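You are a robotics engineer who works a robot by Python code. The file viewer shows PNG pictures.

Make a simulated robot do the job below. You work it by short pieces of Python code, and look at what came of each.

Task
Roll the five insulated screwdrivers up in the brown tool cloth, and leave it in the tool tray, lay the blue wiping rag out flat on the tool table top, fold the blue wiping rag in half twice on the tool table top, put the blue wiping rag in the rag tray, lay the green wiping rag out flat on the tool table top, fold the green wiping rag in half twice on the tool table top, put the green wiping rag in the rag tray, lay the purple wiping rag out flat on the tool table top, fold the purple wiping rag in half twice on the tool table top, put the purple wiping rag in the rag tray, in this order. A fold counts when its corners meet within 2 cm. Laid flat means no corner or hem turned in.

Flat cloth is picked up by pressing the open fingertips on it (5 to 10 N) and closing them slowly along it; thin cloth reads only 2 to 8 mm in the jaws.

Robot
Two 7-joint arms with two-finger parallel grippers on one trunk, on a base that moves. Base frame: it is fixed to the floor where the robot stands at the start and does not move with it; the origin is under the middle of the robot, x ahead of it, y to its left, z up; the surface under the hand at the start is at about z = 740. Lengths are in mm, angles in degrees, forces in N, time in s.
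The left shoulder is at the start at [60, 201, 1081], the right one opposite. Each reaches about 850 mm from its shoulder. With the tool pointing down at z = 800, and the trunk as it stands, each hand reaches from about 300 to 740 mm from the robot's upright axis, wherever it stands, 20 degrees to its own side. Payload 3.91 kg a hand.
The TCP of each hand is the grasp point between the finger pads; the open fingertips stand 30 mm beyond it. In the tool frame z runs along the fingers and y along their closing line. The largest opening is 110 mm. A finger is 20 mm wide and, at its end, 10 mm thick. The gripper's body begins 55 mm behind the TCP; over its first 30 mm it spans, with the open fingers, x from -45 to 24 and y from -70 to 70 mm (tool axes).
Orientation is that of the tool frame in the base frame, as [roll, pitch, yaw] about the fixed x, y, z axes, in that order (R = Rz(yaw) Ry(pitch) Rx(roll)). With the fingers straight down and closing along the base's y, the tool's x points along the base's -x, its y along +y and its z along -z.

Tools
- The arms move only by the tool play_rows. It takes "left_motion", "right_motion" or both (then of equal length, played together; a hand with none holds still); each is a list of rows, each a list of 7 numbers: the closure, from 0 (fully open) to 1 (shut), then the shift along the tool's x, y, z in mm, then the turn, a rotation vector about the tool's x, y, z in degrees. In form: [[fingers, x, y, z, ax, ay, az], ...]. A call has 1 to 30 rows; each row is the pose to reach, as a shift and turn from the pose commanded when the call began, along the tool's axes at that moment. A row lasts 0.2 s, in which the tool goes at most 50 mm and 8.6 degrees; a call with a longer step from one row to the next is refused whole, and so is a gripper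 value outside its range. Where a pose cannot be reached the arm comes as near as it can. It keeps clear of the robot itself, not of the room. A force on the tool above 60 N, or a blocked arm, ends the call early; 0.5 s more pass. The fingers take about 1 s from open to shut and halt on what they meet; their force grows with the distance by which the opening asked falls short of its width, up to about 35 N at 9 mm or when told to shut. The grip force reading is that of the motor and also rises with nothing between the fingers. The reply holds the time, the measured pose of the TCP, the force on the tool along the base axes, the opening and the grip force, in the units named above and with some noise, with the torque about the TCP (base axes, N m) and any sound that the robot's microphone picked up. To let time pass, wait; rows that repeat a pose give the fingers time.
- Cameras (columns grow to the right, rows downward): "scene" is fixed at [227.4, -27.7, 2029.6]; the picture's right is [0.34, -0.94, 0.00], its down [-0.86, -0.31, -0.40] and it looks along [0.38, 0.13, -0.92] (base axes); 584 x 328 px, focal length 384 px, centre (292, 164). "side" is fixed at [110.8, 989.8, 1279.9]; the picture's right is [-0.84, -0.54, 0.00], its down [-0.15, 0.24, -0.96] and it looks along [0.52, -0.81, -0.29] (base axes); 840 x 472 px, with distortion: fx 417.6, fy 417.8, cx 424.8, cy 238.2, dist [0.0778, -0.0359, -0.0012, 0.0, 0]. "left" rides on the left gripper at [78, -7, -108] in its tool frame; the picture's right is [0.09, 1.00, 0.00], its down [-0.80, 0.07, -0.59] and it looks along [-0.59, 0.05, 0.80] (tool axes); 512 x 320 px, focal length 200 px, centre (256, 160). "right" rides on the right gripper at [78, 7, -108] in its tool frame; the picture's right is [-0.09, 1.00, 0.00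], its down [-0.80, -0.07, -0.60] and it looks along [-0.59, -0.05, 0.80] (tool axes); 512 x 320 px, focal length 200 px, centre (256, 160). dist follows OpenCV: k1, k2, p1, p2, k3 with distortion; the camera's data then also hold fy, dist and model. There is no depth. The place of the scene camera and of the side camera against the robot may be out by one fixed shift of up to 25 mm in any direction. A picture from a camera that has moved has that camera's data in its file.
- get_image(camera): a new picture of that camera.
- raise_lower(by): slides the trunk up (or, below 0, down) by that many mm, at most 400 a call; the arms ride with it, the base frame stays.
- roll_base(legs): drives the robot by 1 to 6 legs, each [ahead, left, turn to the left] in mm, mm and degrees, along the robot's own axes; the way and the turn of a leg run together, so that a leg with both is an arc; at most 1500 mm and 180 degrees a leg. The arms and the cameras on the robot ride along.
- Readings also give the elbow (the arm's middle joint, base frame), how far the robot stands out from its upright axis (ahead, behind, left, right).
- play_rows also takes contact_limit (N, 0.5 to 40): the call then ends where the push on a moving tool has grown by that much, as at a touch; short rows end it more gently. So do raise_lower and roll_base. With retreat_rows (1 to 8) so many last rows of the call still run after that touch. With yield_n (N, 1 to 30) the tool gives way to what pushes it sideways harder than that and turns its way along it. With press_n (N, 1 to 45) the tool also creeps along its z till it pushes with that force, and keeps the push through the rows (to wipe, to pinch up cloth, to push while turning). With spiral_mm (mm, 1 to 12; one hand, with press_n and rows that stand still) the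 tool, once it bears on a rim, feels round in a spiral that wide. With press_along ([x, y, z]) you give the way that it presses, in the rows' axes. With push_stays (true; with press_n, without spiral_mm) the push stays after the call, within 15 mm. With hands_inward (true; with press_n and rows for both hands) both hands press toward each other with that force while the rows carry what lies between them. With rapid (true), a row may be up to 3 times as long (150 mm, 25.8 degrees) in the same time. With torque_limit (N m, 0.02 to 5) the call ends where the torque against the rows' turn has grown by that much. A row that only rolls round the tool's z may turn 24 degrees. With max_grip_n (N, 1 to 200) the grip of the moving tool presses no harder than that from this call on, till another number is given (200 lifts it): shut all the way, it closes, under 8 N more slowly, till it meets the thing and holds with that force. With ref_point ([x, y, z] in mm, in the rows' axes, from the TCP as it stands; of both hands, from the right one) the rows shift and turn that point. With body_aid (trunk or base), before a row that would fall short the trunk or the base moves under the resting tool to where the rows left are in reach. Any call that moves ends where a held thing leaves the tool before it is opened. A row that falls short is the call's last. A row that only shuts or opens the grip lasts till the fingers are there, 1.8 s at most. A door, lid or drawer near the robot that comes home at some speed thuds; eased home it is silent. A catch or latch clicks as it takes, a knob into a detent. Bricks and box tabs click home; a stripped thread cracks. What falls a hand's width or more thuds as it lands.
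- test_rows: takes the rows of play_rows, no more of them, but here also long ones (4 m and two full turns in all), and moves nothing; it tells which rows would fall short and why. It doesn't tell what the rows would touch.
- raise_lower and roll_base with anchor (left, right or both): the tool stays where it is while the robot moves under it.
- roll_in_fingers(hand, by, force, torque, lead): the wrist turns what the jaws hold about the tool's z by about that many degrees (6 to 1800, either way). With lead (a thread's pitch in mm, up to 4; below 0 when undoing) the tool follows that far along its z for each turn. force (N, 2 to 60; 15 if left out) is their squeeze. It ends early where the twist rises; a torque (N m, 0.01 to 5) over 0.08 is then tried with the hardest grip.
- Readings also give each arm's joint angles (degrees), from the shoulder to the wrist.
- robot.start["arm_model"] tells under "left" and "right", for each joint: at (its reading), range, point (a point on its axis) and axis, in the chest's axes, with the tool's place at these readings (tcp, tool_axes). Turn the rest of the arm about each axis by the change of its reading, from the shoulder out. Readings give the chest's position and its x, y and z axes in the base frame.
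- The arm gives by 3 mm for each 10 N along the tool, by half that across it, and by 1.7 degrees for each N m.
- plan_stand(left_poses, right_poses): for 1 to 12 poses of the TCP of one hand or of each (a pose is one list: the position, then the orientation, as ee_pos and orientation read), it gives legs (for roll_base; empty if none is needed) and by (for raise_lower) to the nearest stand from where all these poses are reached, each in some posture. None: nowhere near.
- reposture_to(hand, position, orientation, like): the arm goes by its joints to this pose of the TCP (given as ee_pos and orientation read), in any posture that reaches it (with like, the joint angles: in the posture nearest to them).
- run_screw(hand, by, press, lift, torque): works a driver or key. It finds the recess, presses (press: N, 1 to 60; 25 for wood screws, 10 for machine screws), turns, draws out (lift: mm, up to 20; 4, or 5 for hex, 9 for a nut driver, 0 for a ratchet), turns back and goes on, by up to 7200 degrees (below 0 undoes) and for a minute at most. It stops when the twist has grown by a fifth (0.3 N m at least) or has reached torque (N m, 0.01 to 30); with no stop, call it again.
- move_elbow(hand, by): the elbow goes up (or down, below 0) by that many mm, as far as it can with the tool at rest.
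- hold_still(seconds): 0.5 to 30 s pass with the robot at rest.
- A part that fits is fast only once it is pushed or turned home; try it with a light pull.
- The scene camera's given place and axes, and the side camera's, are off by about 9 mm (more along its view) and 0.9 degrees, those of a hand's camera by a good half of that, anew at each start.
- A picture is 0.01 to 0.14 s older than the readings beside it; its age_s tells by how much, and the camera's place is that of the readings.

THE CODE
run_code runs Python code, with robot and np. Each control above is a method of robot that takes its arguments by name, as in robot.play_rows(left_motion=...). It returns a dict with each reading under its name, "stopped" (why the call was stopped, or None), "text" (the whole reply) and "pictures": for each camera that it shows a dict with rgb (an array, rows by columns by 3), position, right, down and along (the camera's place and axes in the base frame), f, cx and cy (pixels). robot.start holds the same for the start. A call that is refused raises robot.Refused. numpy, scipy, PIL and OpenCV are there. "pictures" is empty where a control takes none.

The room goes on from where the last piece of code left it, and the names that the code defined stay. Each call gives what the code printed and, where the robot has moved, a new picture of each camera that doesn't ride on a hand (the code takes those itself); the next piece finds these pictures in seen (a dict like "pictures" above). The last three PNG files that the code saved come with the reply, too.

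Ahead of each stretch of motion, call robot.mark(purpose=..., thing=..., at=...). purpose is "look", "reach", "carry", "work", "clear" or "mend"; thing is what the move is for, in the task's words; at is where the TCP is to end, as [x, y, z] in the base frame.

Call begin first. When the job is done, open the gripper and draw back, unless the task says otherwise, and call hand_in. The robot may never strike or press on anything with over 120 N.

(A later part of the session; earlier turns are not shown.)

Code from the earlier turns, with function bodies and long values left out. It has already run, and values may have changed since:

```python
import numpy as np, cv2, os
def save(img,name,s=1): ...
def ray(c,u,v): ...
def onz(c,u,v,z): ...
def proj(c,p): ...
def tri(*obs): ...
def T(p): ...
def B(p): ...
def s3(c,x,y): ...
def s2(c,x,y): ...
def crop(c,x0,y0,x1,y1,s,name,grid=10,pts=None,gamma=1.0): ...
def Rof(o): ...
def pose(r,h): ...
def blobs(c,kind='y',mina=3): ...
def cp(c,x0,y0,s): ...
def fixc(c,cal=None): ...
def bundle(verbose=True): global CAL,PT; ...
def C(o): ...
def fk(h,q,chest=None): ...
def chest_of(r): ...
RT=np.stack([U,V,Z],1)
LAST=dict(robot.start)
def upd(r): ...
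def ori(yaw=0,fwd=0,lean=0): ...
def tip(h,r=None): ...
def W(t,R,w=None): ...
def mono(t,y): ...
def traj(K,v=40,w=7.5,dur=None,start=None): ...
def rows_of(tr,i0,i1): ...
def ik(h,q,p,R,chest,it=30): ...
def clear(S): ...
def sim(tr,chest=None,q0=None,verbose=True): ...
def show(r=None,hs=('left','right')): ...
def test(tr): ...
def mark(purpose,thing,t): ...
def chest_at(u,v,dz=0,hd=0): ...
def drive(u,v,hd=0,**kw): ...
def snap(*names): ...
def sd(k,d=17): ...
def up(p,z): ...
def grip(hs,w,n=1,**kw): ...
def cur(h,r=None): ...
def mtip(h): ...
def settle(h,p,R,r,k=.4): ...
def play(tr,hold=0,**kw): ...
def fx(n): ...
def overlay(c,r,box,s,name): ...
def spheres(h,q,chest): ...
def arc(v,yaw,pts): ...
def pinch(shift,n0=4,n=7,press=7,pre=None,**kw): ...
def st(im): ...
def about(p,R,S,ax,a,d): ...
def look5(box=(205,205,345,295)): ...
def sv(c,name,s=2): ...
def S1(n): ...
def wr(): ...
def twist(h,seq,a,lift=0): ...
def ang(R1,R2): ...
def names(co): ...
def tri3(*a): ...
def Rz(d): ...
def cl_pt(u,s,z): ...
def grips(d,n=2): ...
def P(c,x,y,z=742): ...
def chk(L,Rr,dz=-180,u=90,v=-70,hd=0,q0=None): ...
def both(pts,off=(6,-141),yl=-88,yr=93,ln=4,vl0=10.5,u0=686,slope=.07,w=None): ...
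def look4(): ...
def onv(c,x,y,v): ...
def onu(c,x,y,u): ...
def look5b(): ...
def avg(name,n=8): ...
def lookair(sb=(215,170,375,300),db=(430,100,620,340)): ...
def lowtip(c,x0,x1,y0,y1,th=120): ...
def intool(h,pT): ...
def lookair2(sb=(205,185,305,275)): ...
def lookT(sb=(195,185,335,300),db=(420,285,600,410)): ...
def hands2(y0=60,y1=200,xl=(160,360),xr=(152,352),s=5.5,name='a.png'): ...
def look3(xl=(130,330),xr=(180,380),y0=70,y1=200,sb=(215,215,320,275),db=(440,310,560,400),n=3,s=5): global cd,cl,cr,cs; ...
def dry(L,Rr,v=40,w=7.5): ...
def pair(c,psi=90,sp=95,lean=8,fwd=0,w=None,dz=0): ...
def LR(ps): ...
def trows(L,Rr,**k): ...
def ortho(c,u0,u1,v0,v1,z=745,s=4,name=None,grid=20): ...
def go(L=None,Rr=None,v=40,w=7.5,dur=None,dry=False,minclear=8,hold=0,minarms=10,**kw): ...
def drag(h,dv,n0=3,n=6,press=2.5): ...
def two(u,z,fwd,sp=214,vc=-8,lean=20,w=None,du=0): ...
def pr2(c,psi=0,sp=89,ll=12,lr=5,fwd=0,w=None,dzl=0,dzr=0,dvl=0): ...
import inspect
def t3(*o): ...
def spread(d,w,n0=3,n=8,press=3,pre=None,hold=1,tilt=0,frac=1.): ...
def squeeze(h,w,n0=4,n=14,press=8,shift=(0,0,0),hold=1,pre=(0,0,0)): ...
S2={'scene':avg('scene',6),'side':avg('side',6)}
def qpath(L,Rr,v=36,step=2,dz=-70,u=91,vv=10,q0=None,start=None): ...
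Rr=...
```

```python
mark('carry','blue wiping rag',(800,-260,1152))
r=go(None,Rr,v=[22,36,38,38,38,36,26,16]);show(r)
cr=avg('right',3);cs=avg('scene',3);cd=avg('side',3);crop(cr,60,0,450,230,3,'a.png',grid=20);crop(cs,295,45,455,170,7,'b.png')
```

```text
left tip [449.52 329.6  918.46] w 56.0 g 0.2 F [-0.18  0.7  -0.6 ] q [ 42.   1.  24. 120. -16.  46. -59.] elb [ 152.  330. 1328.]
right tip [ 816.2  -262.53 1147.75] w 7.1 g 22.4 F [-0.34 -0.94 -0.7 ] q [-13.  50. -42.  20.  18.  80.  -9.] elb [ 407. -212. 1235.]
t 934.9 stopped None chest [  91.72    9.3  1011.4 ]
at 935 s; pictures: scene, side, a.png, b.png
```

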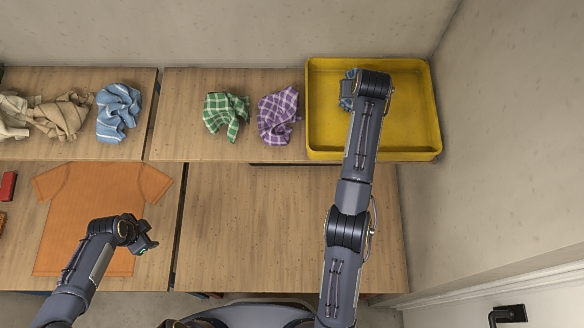

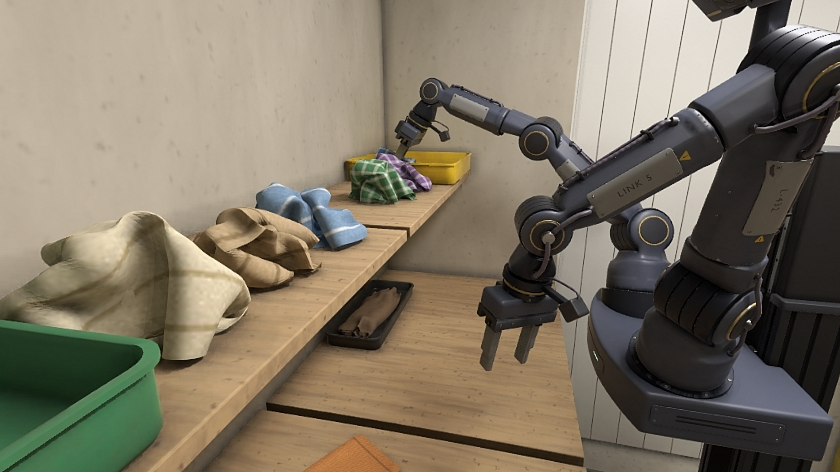

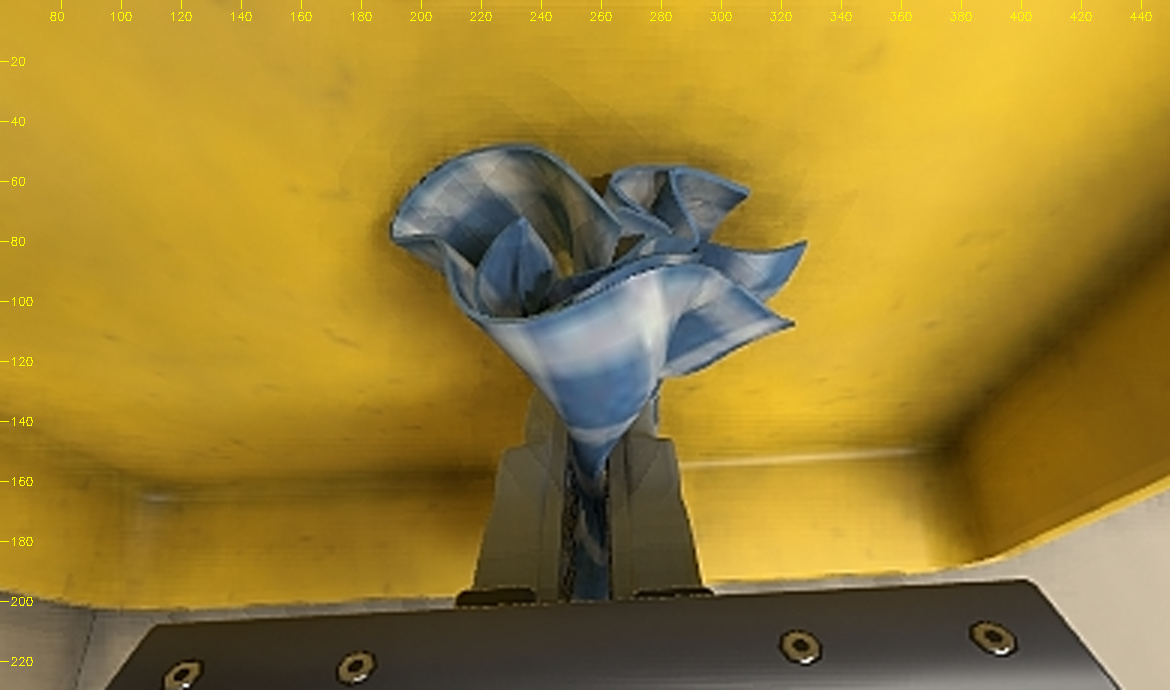

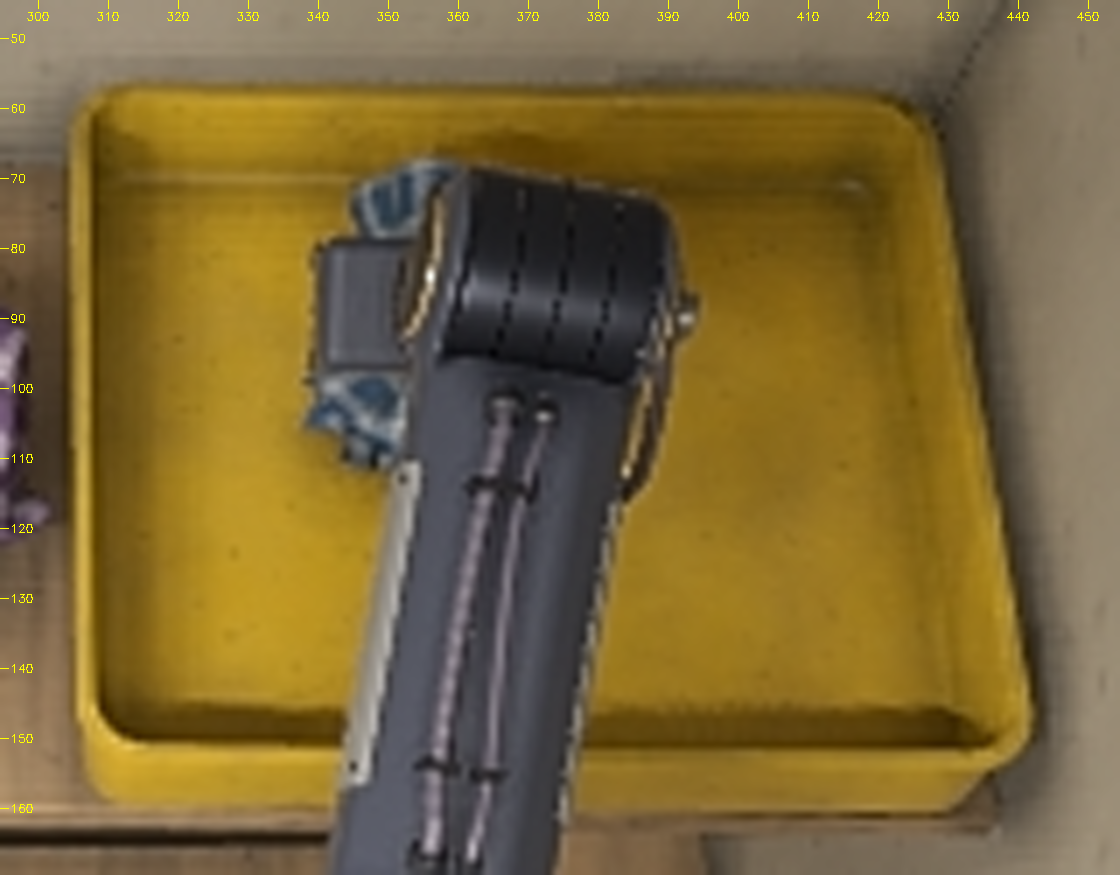

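```python
r=go(None,[W((816,-272,1133),ori(0,30.5))],v=8);show(r)
r=squeeze('right',86,n0=4,n=14,press=6);show(r)
cr=avg('right',3);cs=avg('scene',3);crop(cr,60,0,450,230,3,'a.png',grid=20);crop(cs,295,45,455,170,7,'b.png')
```

```text
left tip [449.27 329.79 918.46] w 56.0 g 0.1 F [-0.28  0.42  0.7 ] q [ 42.   1.  24. 120. -16.  46. -59.] elb [ 152.  330. 1328.]
right tip [ 815.38 -271.26 1134.43] w 7.3 g 22.9 F [-0.77  1.12  5.5 ] q [-12.  50. -42.  22.  18.  79. -10.] elb [ 406. -211. 1234.]
t 936.1 stopped None chest [  91.47    9.49 1011.5 ]
left tip [449.29 329.57 918.56] w 56.0 g 0.0 F [0.46 1.   0.5 ] q [ 42.   1.  24. 120. -16.  46. -59.] elb [ 152.  330. 1328.]
right tip [ 815.76 -271.68 1133.  ] w 85.9 g 0.1 F [-0.32 -0.31  6.1 ] q [-12.  50. -41.  23.  17.  78. -11.] elb [ 404. -214. 1232.]
t 947.6 stopped None chest [  91.53    9.37 1011.4 ]
at 948 s; pictures: scene, side, a.png, b.png
```

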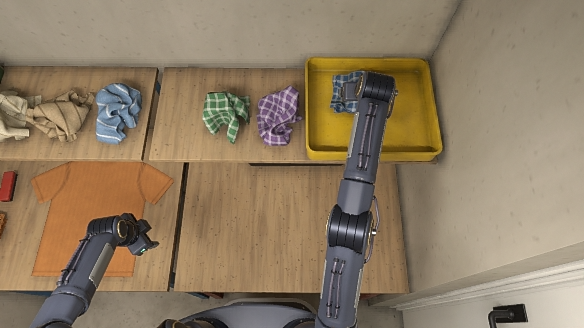

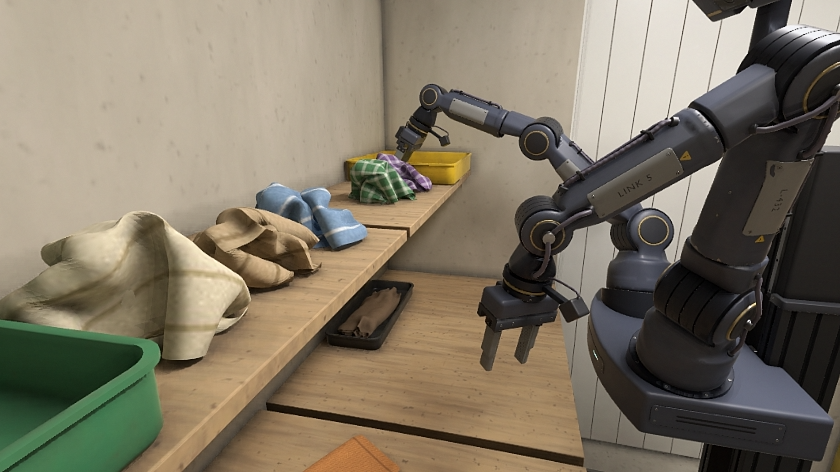

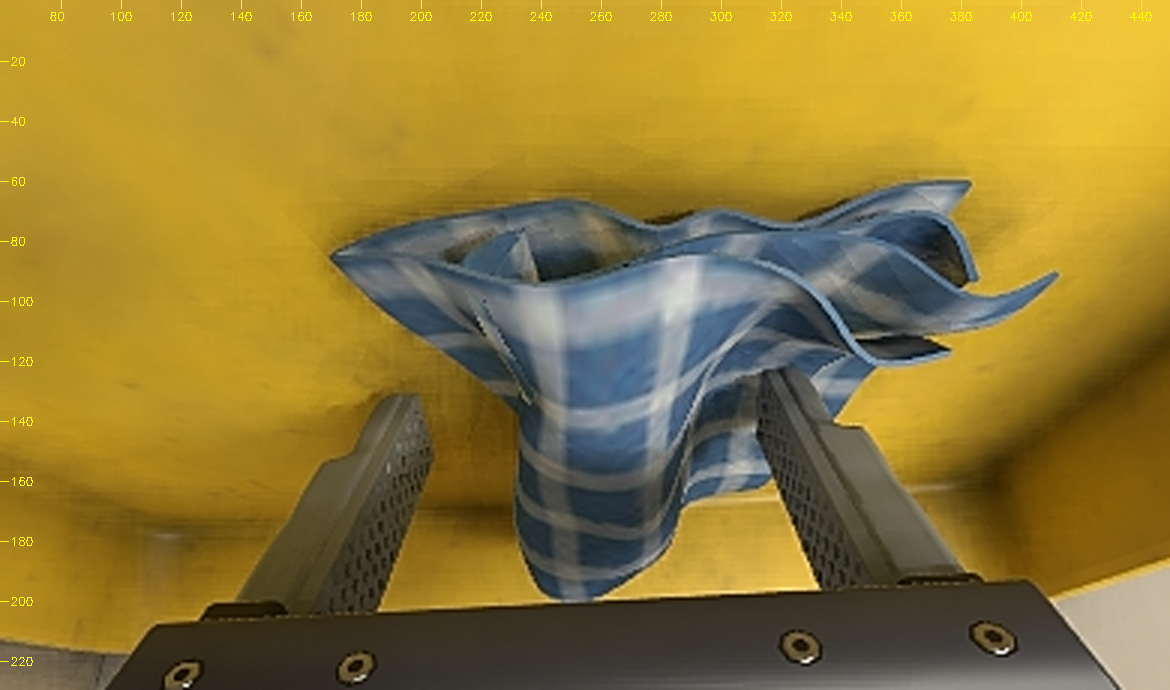

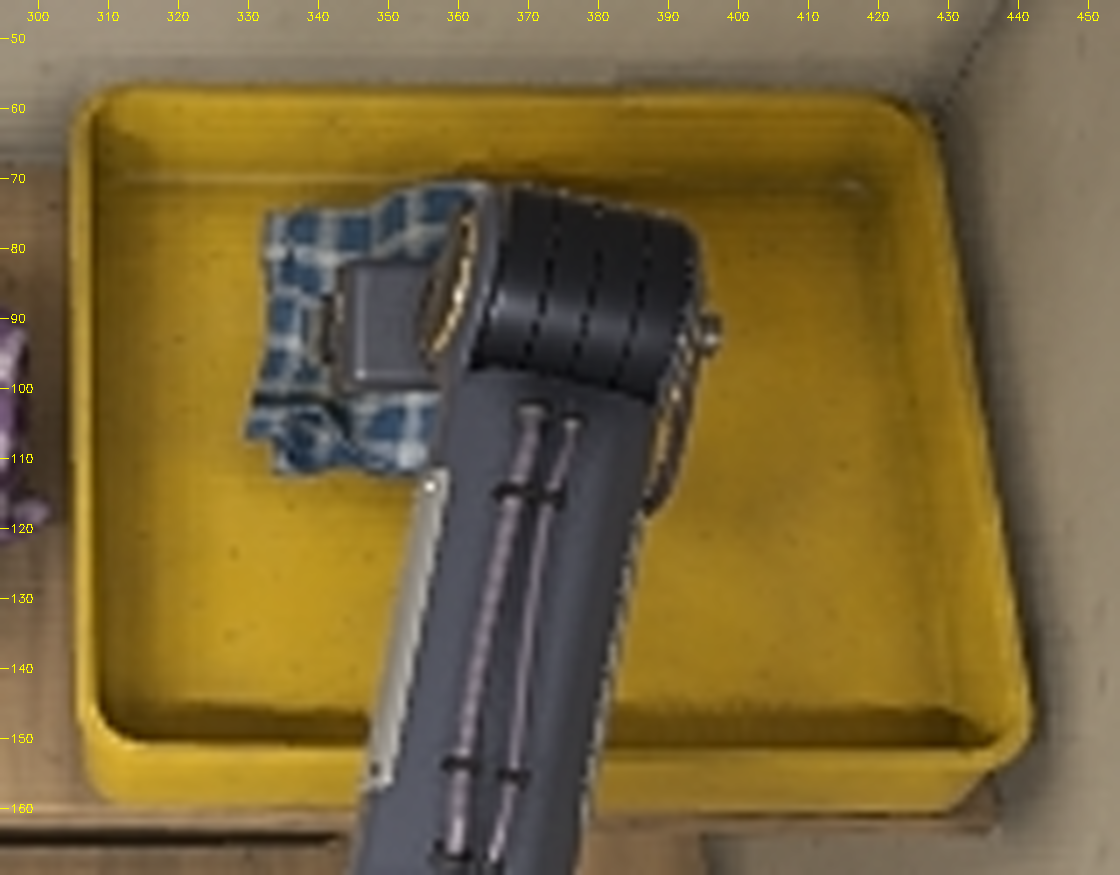

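```python
print(P(cr,170,85,1127),P(cr,233,135,1127),P(cr,383,60,1125),P(cr,412,91,1135))
r=squeeze('right',110,n0=0,n=5,press=4,shift=(0,18,0),hold=0);show(r)
cr=avg('right',3);cs=avg('scene',3);crop(cr,60,0,450,230,3,'a.png',grid=20);crop(cs,295,45,455,170,7,'b.png')
```

```text
[ 756.4 -313.9 1127. ] [ 813.2 -290.3 1127. ] [ 754.6 -204.  1125. ] [ 767.8 -185.1 1135. ]
left tip [449.29 329.57 918.56] w 56.0 g 0.0 F [0.55 0.65 0.5 ] q [ 42.   1.  24. 120. -16.  46. -59.] elb [ 152.  330. 1328.]
right tip [ 815.37 -254.92 1134.16] w 109.9 g 0.0 F [ 0.01 -1.17  5.4 ] q [-14.  50. -42.  25.  16.  77.  -9.] elb [ 402. -204. 1238.]
t 949.0 stopped None chest [  91.53    9.37 1011.4 ]
at 949 s; pictures: scene, side, a.png, b.png
```

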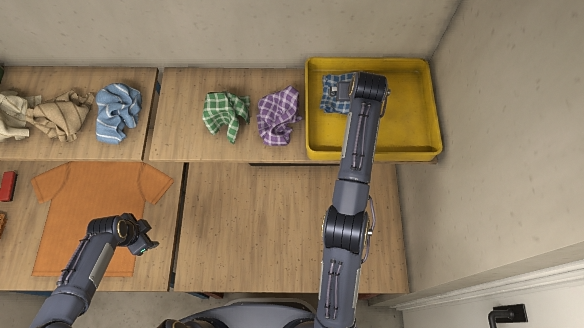

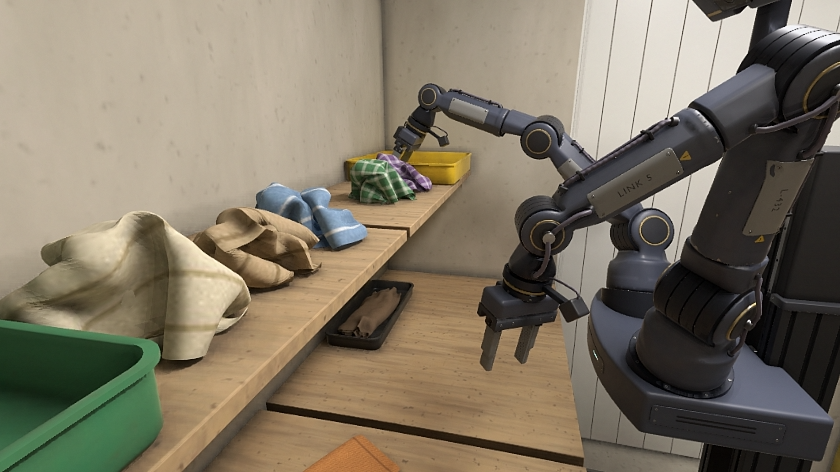

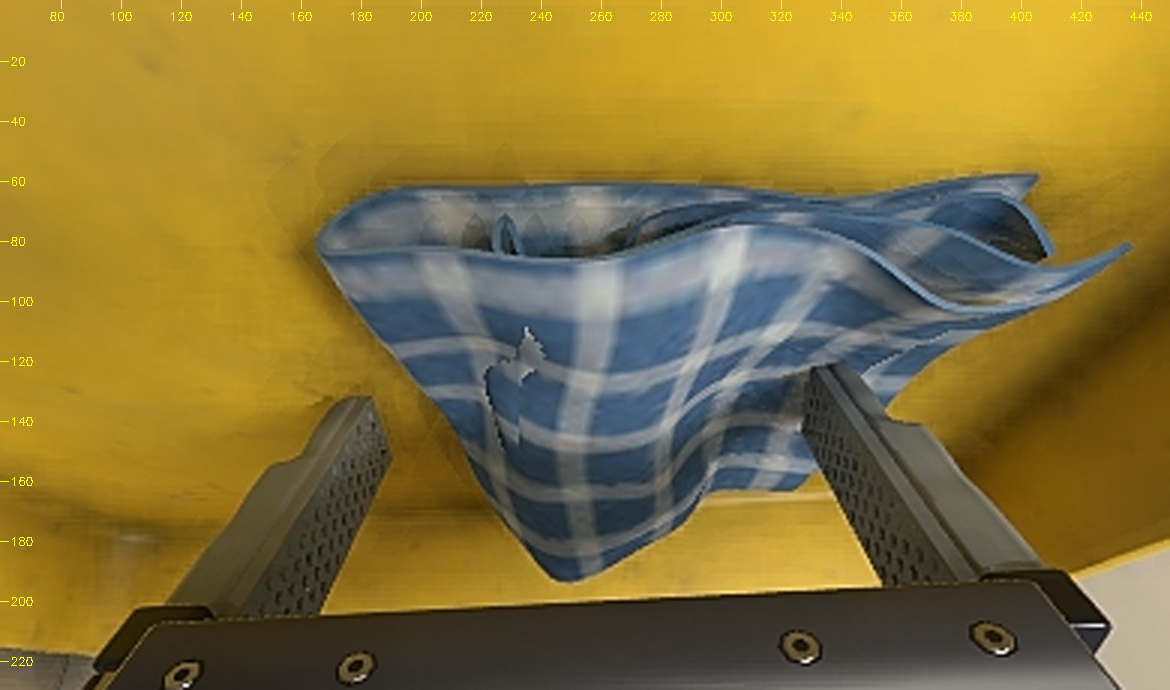

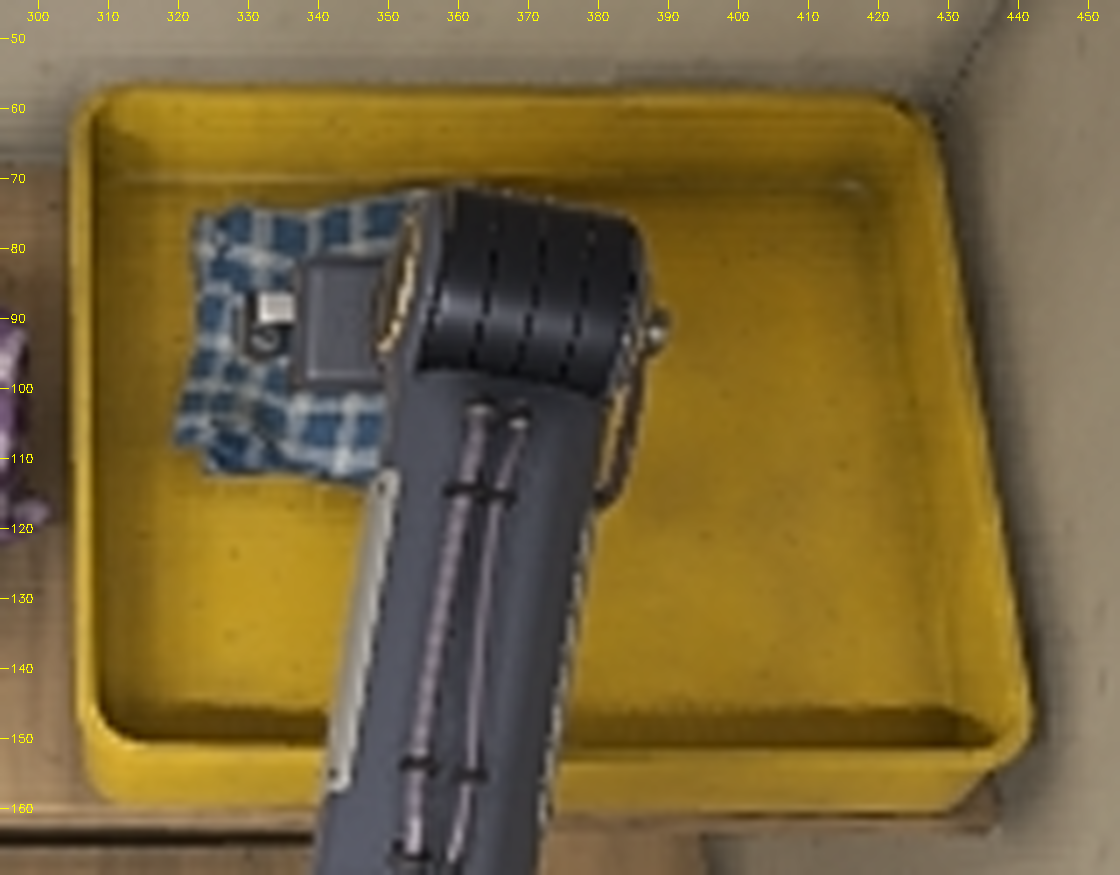

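```python
cr0=cr
mark('clear','blue wiping rag',(760,-250,1215))
r=go(None,[W((808,-255,1160),ori(0,32),110),W((775,-250,1195),ori(0,32),100)],v=18);show(r)
cr=avg('right',3);cs=avg('scene',3);cd=avg('side',3);crop(cr,140,60,400,220,4.5,'a.png',grid=10);crop(cs,305,55,405,135,11,'b.png',grid=5)
```

```text
left tip [449.42 329.63 918.56] w 56.0 g 0.0 F [ 0.36  0.72 -0.7 ] q [ 42.   1.  24. 120. -16.  46. -59.] elb [ 152.  330. 1328.]
right tip [ 777.01 -247.77 1193.35] w 99.9 g 0.1 F [ 0.5  -0.07 -0.3 ] q [-20.  43. -43.  27.  14.  82.  -8.] elb [ 370. -203. 1270.]
t 950.5 stopped None chest [  91.63    9.33 1011.4 ]
at 950 s; pictures: scene, side, a.png, b.png
```

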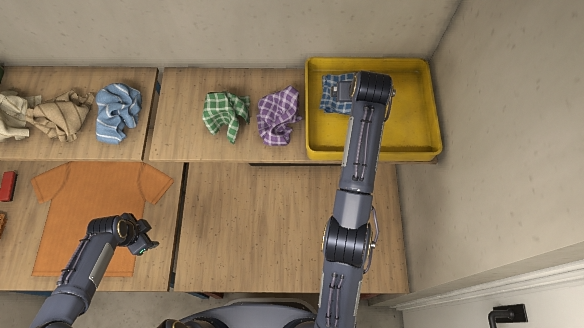

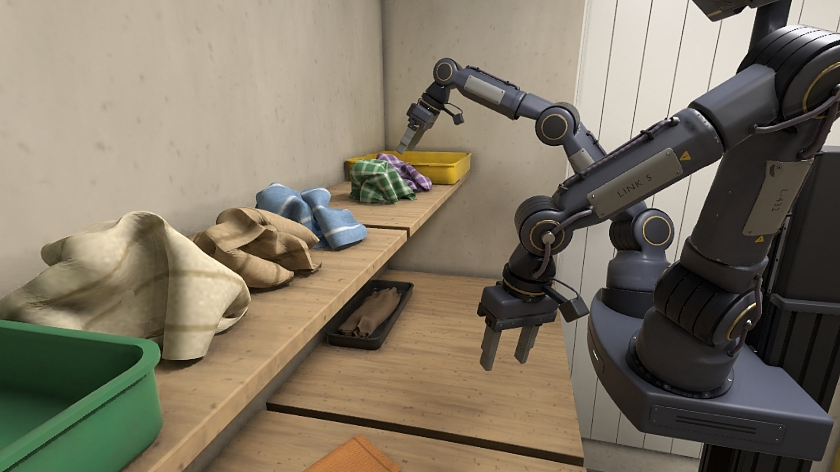

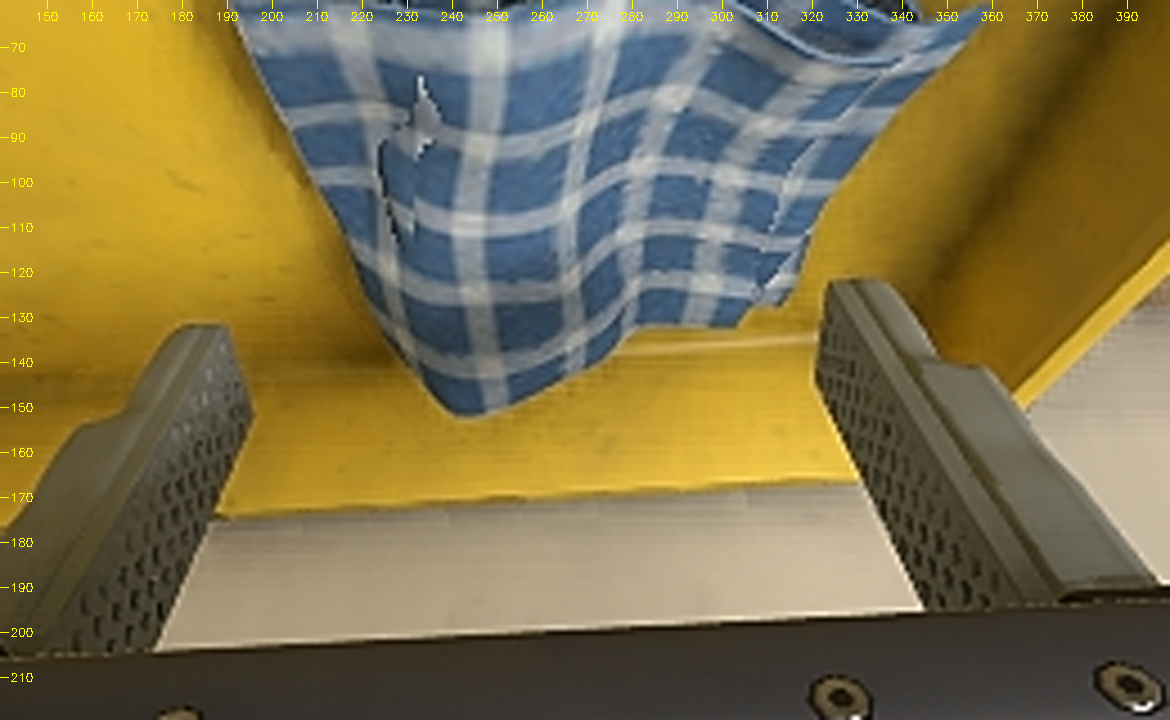

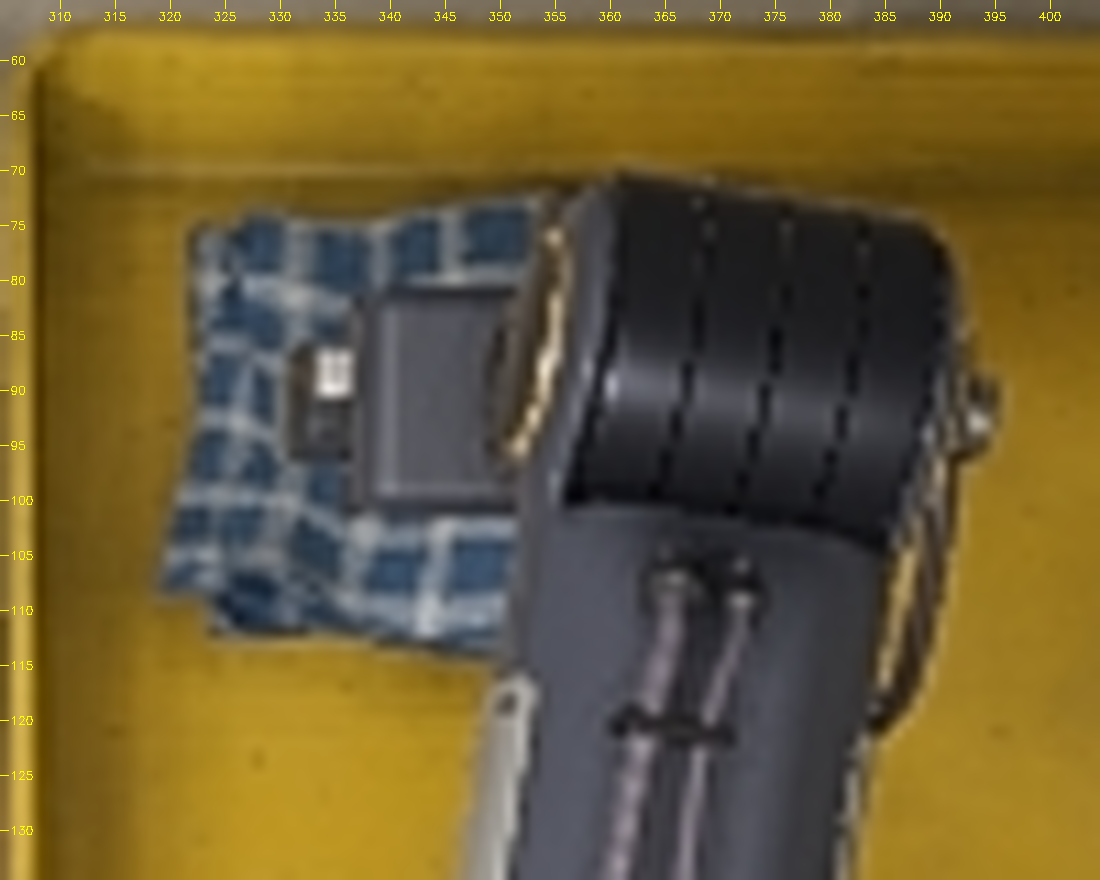

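```python
crop(cr,280,20,390,100,10,'a.png',grid=5);crop(cr0,340,45,450,125,10,'b.png',grid=5);crop(cr,160,20,390,170,5,'c.png',grid=10)
```

```text
at 950 s; pictures: a.png, b.png, c.png
```

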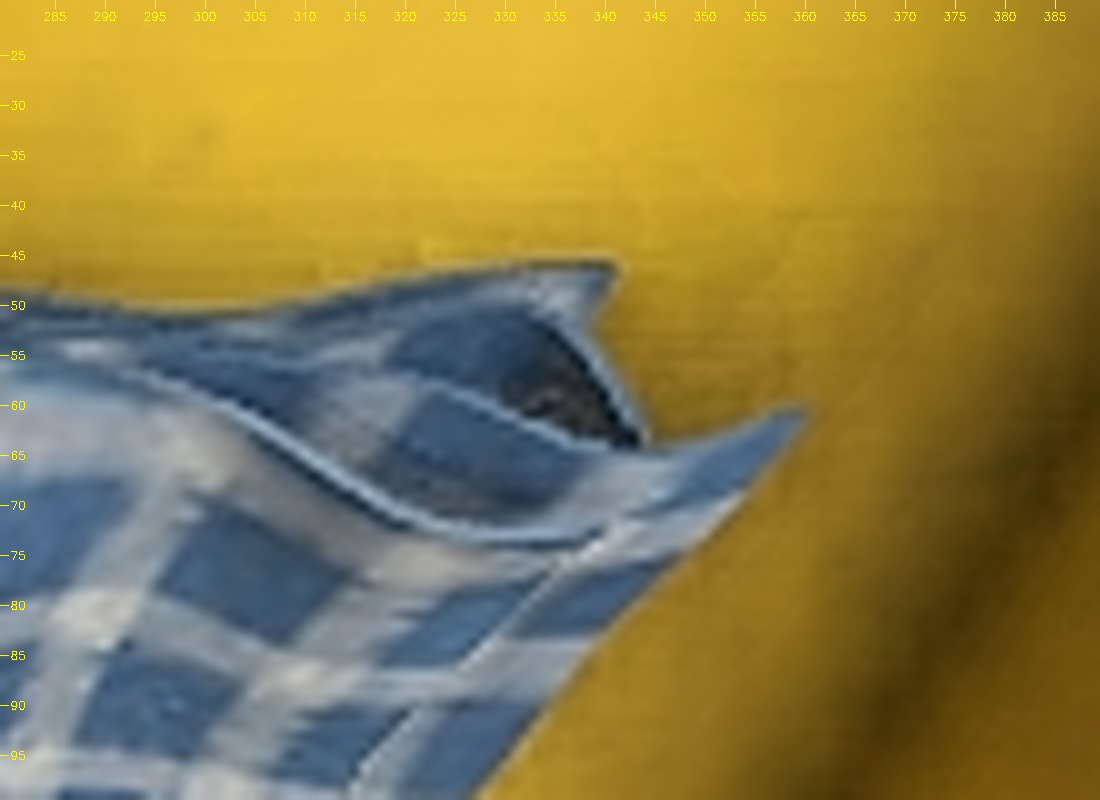

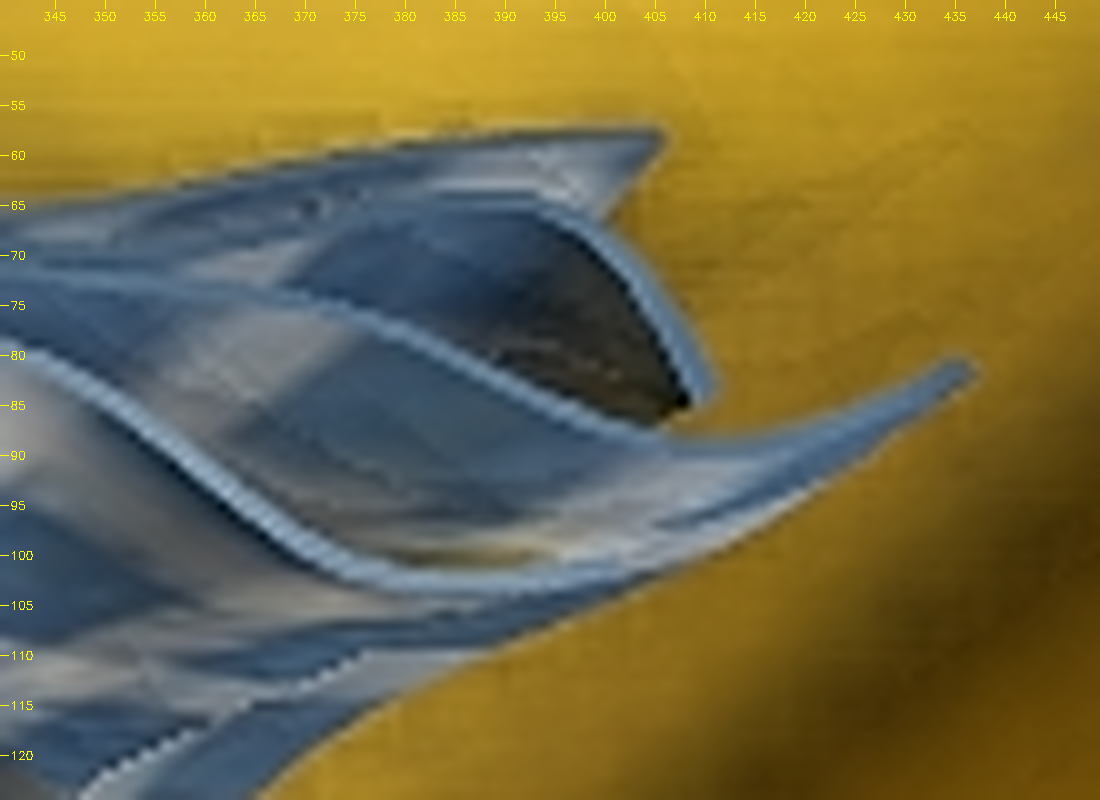

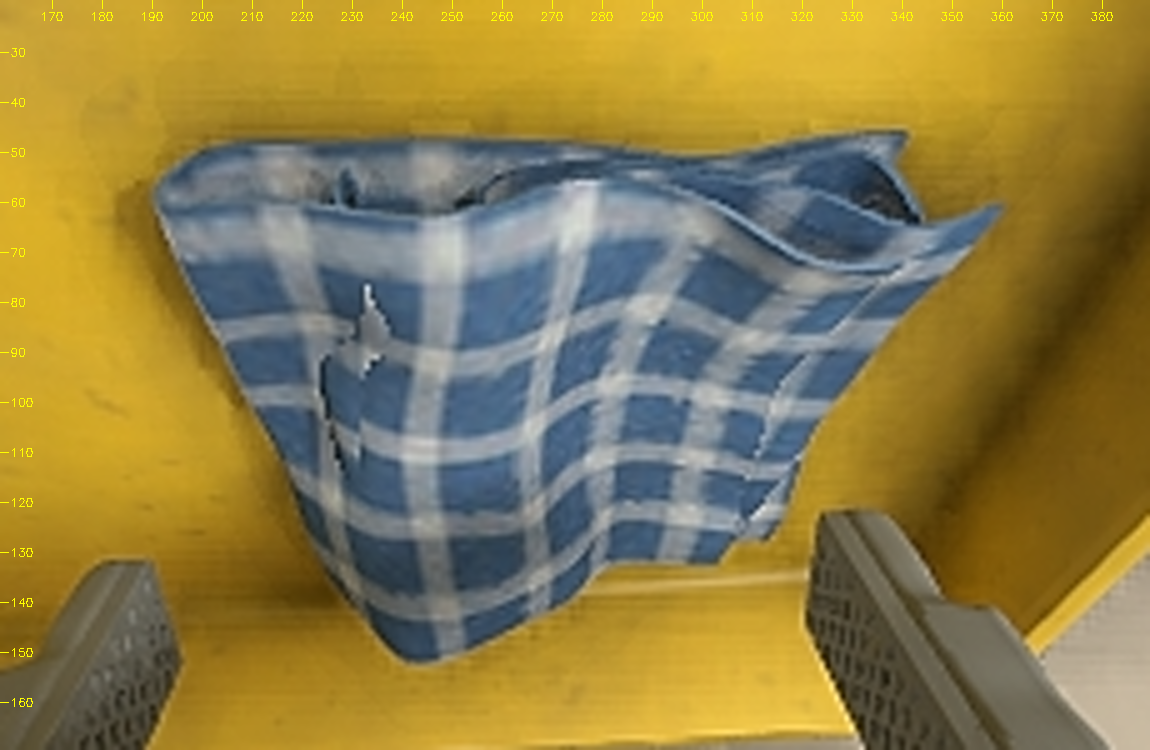

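```python
C=[t3((cr,341.5,46),(cr0,406,58)),t3((cr,344.5,64.5),(cr0,411,84)),t3((cr,360.5,60.5),(cr0,437,81.5)),t3((cr,341,72.5),(cr0,402,101))]
for c in C: print(c)
A=np.array([c[0] for c in C]);print(np.linalg.norm(A[:,None]-A[None],axis=2).round())
print('crease near',t3((cr,190.5,58),(cr0,165,80)),'hump far',t3((cr,243,152),(cr0,248,193)),'far corners',t3((cr,304,132),(cr0,326,163)))
print(t3((cr,341.5,46),(cs,323.5,112)),t3((cr,360.5,60.5),(cs,319,108)))
```

```text
(array([ 758.9, -173. , 1122.3]), [0.1, 0.1])
(array([ 766.4, -170.2, 1133.8]), [0.8, 0.8])
(array([ 763.7, -158.9, 1134.9]), [0.0, 0.0])
(array([ 770.4, -173.6, 1139.8]), [0.5, 0.5])
[[ 0. 14. 20. 21.]
 [14.  0. 12.  8.]
 [20. 12.  0. 17.]
 [21.  8. 17.  0.]]
crease near (array([ 747. , -293.5, 1134.8]), [0.3, 0.3]) hump far (array([ 866.5, -268.7, 1162. ]), [0.1, 0.1]) far corners (array([ 883.3, -185.3, 1130.2]), [0.0, 0.0])
(array([ 752.4, -175.5, 1127.8]), [1.7, 1.7]) (array([ 756.8, -162.2, 1140.4]), [1.3, 1.3])
at 950 s; pictures: none, as the robot has not moved
```

```python
Rr=[W((772,-190,1180),ori(0,26),20),W((771,-163,1153),ori(0,22),0),W((771,-167,1141),ori(0,22),0),W((771,-172,1133),ori(0,22),0)]
dry(None,Rr,v=[20,16,8,6])
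mark('work','blue wiping rag',(760,-172,1160))
r=go(None,Rr,v=[20,16,8,6]);show(r)
r=squeeze('right',0,n0=3,n=1,press=4,hold=0);show(r)
cr=avg('right',3);crop(cr,130,60,330,200,5.5,'a.png',grid=10)
```

```text
sim right rows 10 clear (36, 'body-ytray', 10) ikerr 0.2 q [-24.  50. -43.  28.  13.  87.  -1.] elbow [ 387. -165. 1251.]
 arms (271, 'upper/upper', 10)
left tip [449.45 329.73 918.56] w 56.0 g 0.1 F [-0.09  0.35  0.2 ] q [ 42.   1.  24. 120. -16.  46. -59.] elb [ 152.  330. 1328.]
right tip [ 771.7  -172.66 1129.88] w 0.1 g 26.6 F [-0.05  0.44  1.9 ] q [-24.  50. -42.  29.  12.  86.  -1.] elb [ 387. -164. 1254.]
t 952.7 stopped None chest [  91.57    9.46 1011.5 ]
left tip [449.36 329.76 918.46] w 56.0 g 0.1 F [ 0.53 -0.3  -0.3 ] q [ 42.   1.  24. 120. -16.  46. -59.] elb [ 152.  330. 1328.]
right tip [ 771.42 -171.55 1130.1 ] w 0.1 g 26.6 F [ 2.31 -0.08  5.4 ] q [-25.  49. -42.  30.  11.  85.  -1.] elb [ 385. -166. 1256.]
t 953.8 stopped None chest [  91.47    9.49 1011.5 ]
at 954 s; pictures: scene, side, a.png
```

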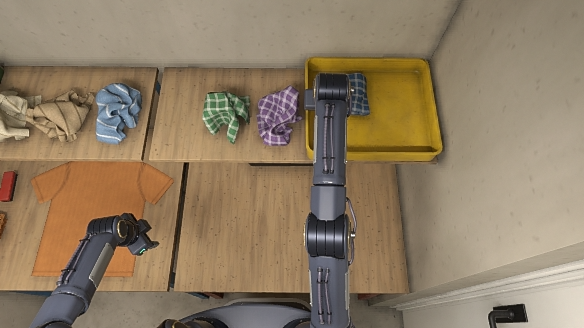

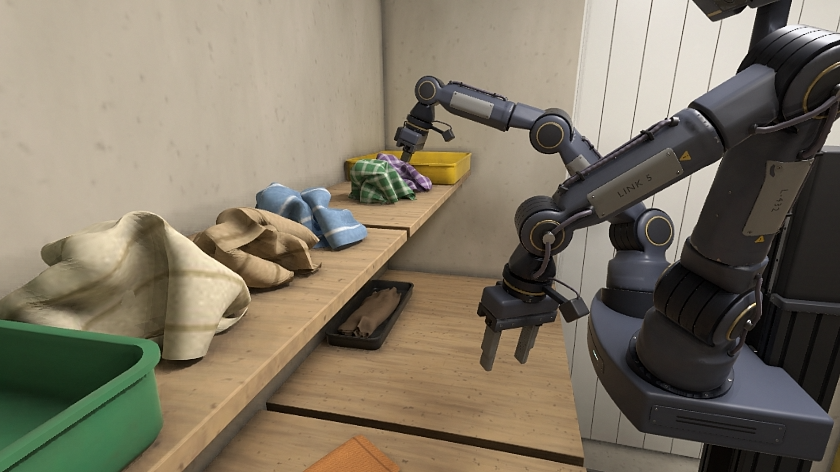

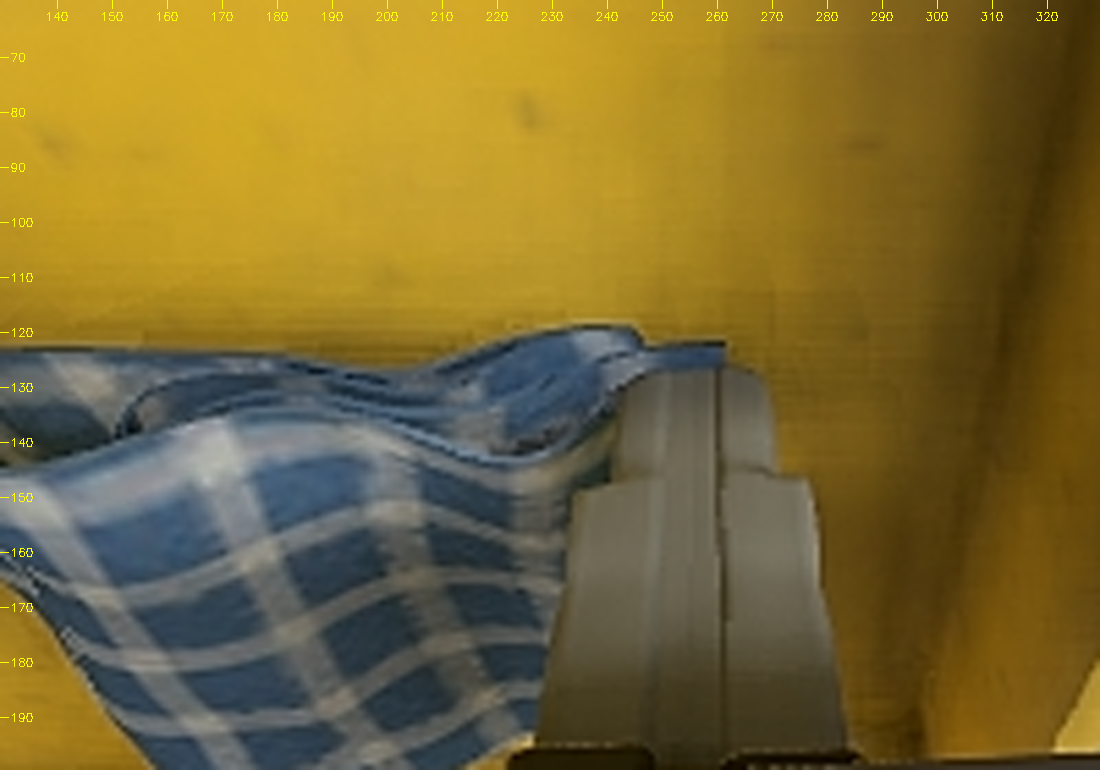

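```python
mark('clear','blue wiping rag',(740,-220,1215))
r=go(None,[W((770,-172,1150),ori(0,23),0),W((765,-215,1185),ori(0,27),30)],v=18);show(r)
cr0=avg('right',3);crop(cr0,160,50,390,170,5,'a.png',grid=10);crop(cr0,260,50,350,110,12,'b.png',grid=5)
crop(S2['scene'],195,75,310,155,10,'c.png',grid=5)
```

```text
left tip [449.52 329.6  918.46] w 56.0 g 0.1 F [ 0.45  0.37 -0.7 ] q [ 42.   1.  24. 120. -16.  46. -59.] elb [ 152.  330. 1328.]
right tip [ 765.71 -216.2  1182.33] w 30.0 g 0.1 F [ 0.16  0.15 -1.1 ] q [-20.  46. -41.  23.  12.  89.  -5.] elb [ 377. -192. 1262.]
t 955.4 stopped None chest [  91.75    9.39 1011.4 ]
at 955 s; pictures: scene, side, a.png, b.png, c.png
```

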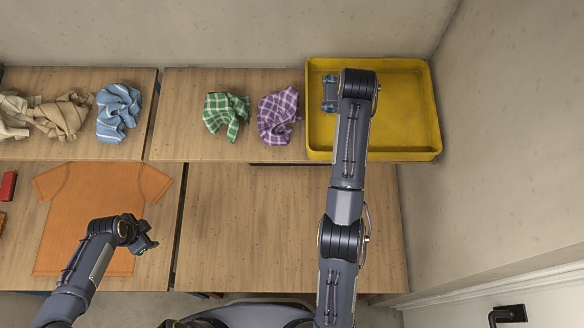

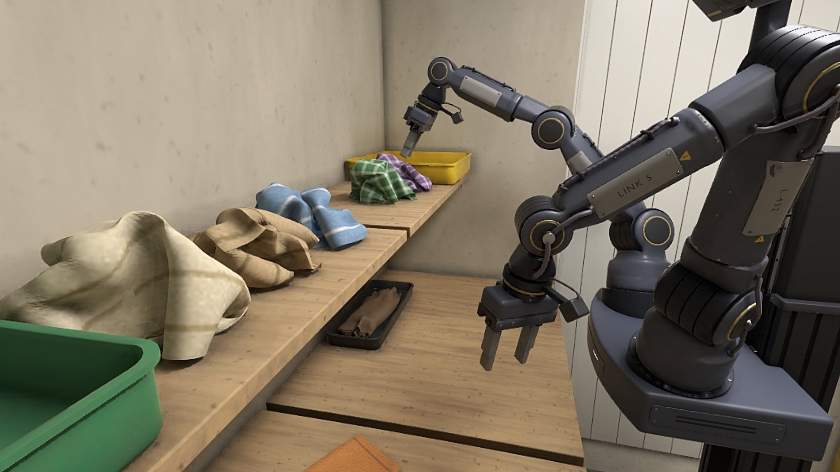

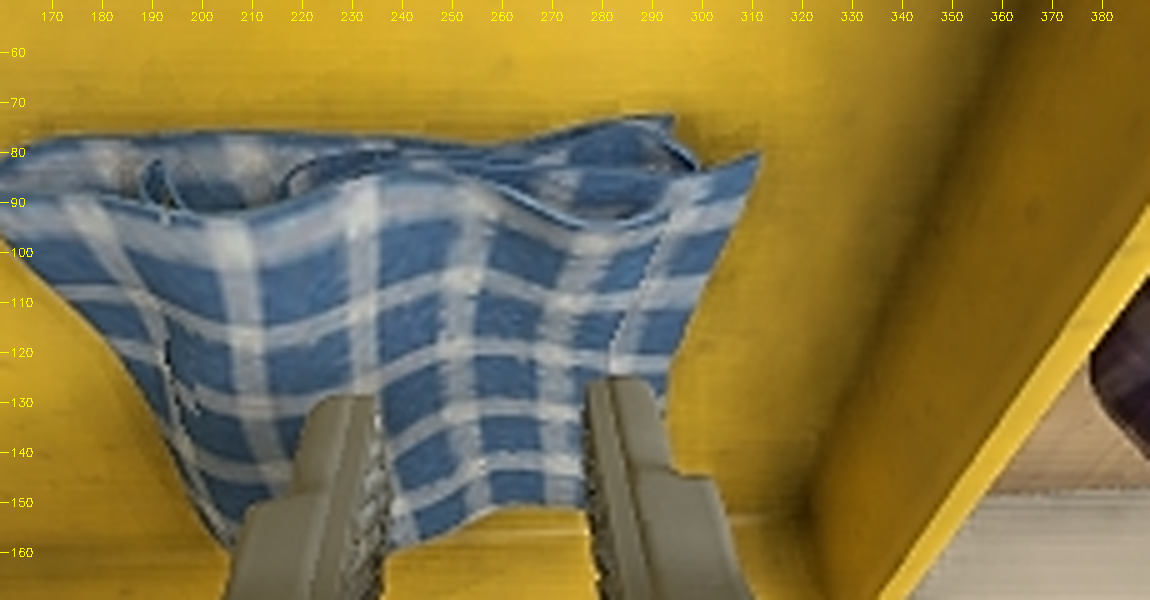

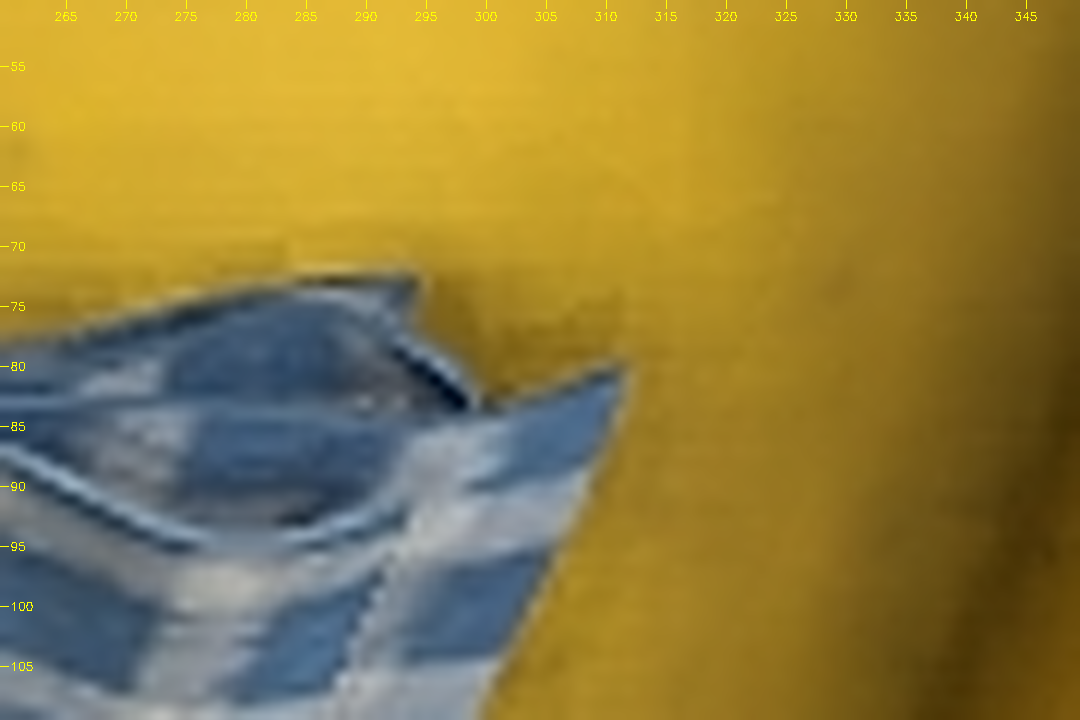

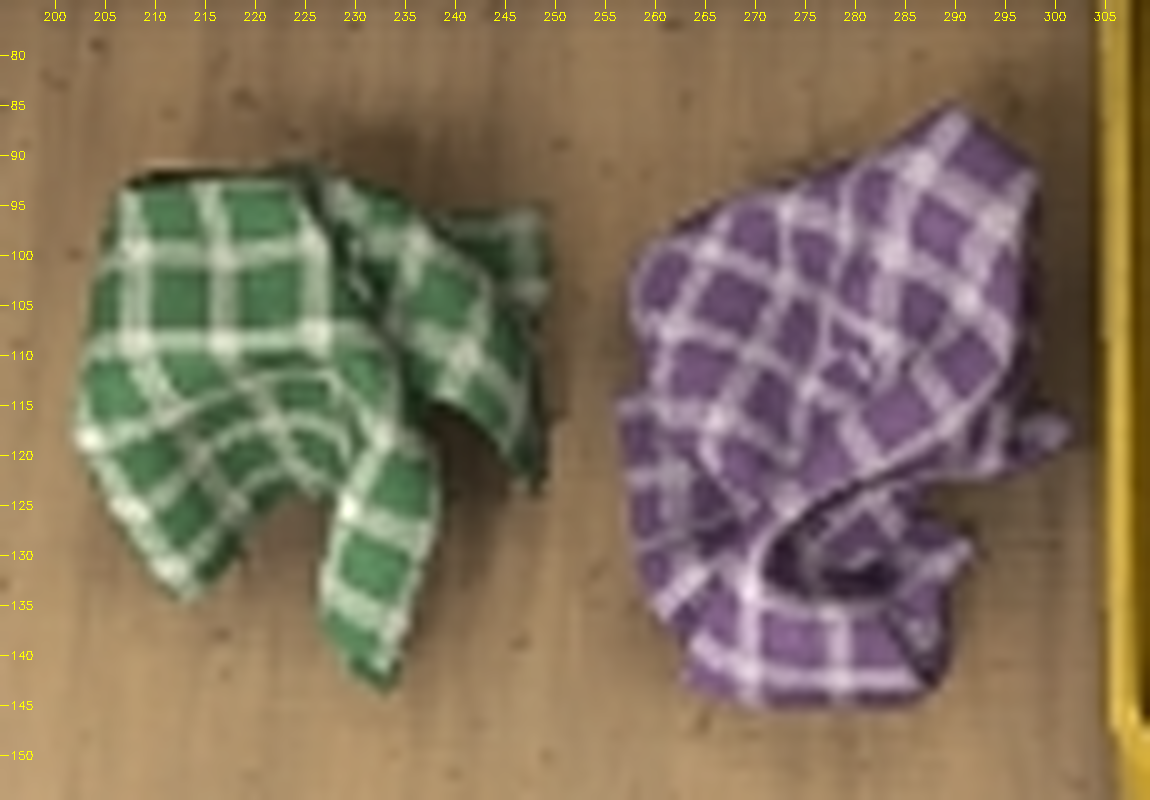

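```python
print(P(cr0,294.5,72.5,1122),P(cr0,312,80,1130),P(cr0,294,92,1134))
cd=avg('side',8);cs=avg('scene',6)
crop(cd,340,145,445,215,11,'a.png',grid=5)
for z in(1117,1125,1135,1145): 
    p=P(cs,233,143.5,z);print(z,p,proj(cd,B(p)))
```

```text
[ 754.8 -180.7 1122. ] [ 757.3 -166.6 1130. ] [ 765.4 -181.5 1134. ]
1117 [ 656.6   69.  1117. ] [[415.75 199.1 ]]
1125 [ 652.7   67.7 1125. ] [[417.69 195.35]]
1135 [ 647.8   65.9 1135. ] [[420.15 190.61]]
1145 [ 642.9   64.2 1145. ] [[422.62 185.85]]
at 955 s; pictures: a.png
```

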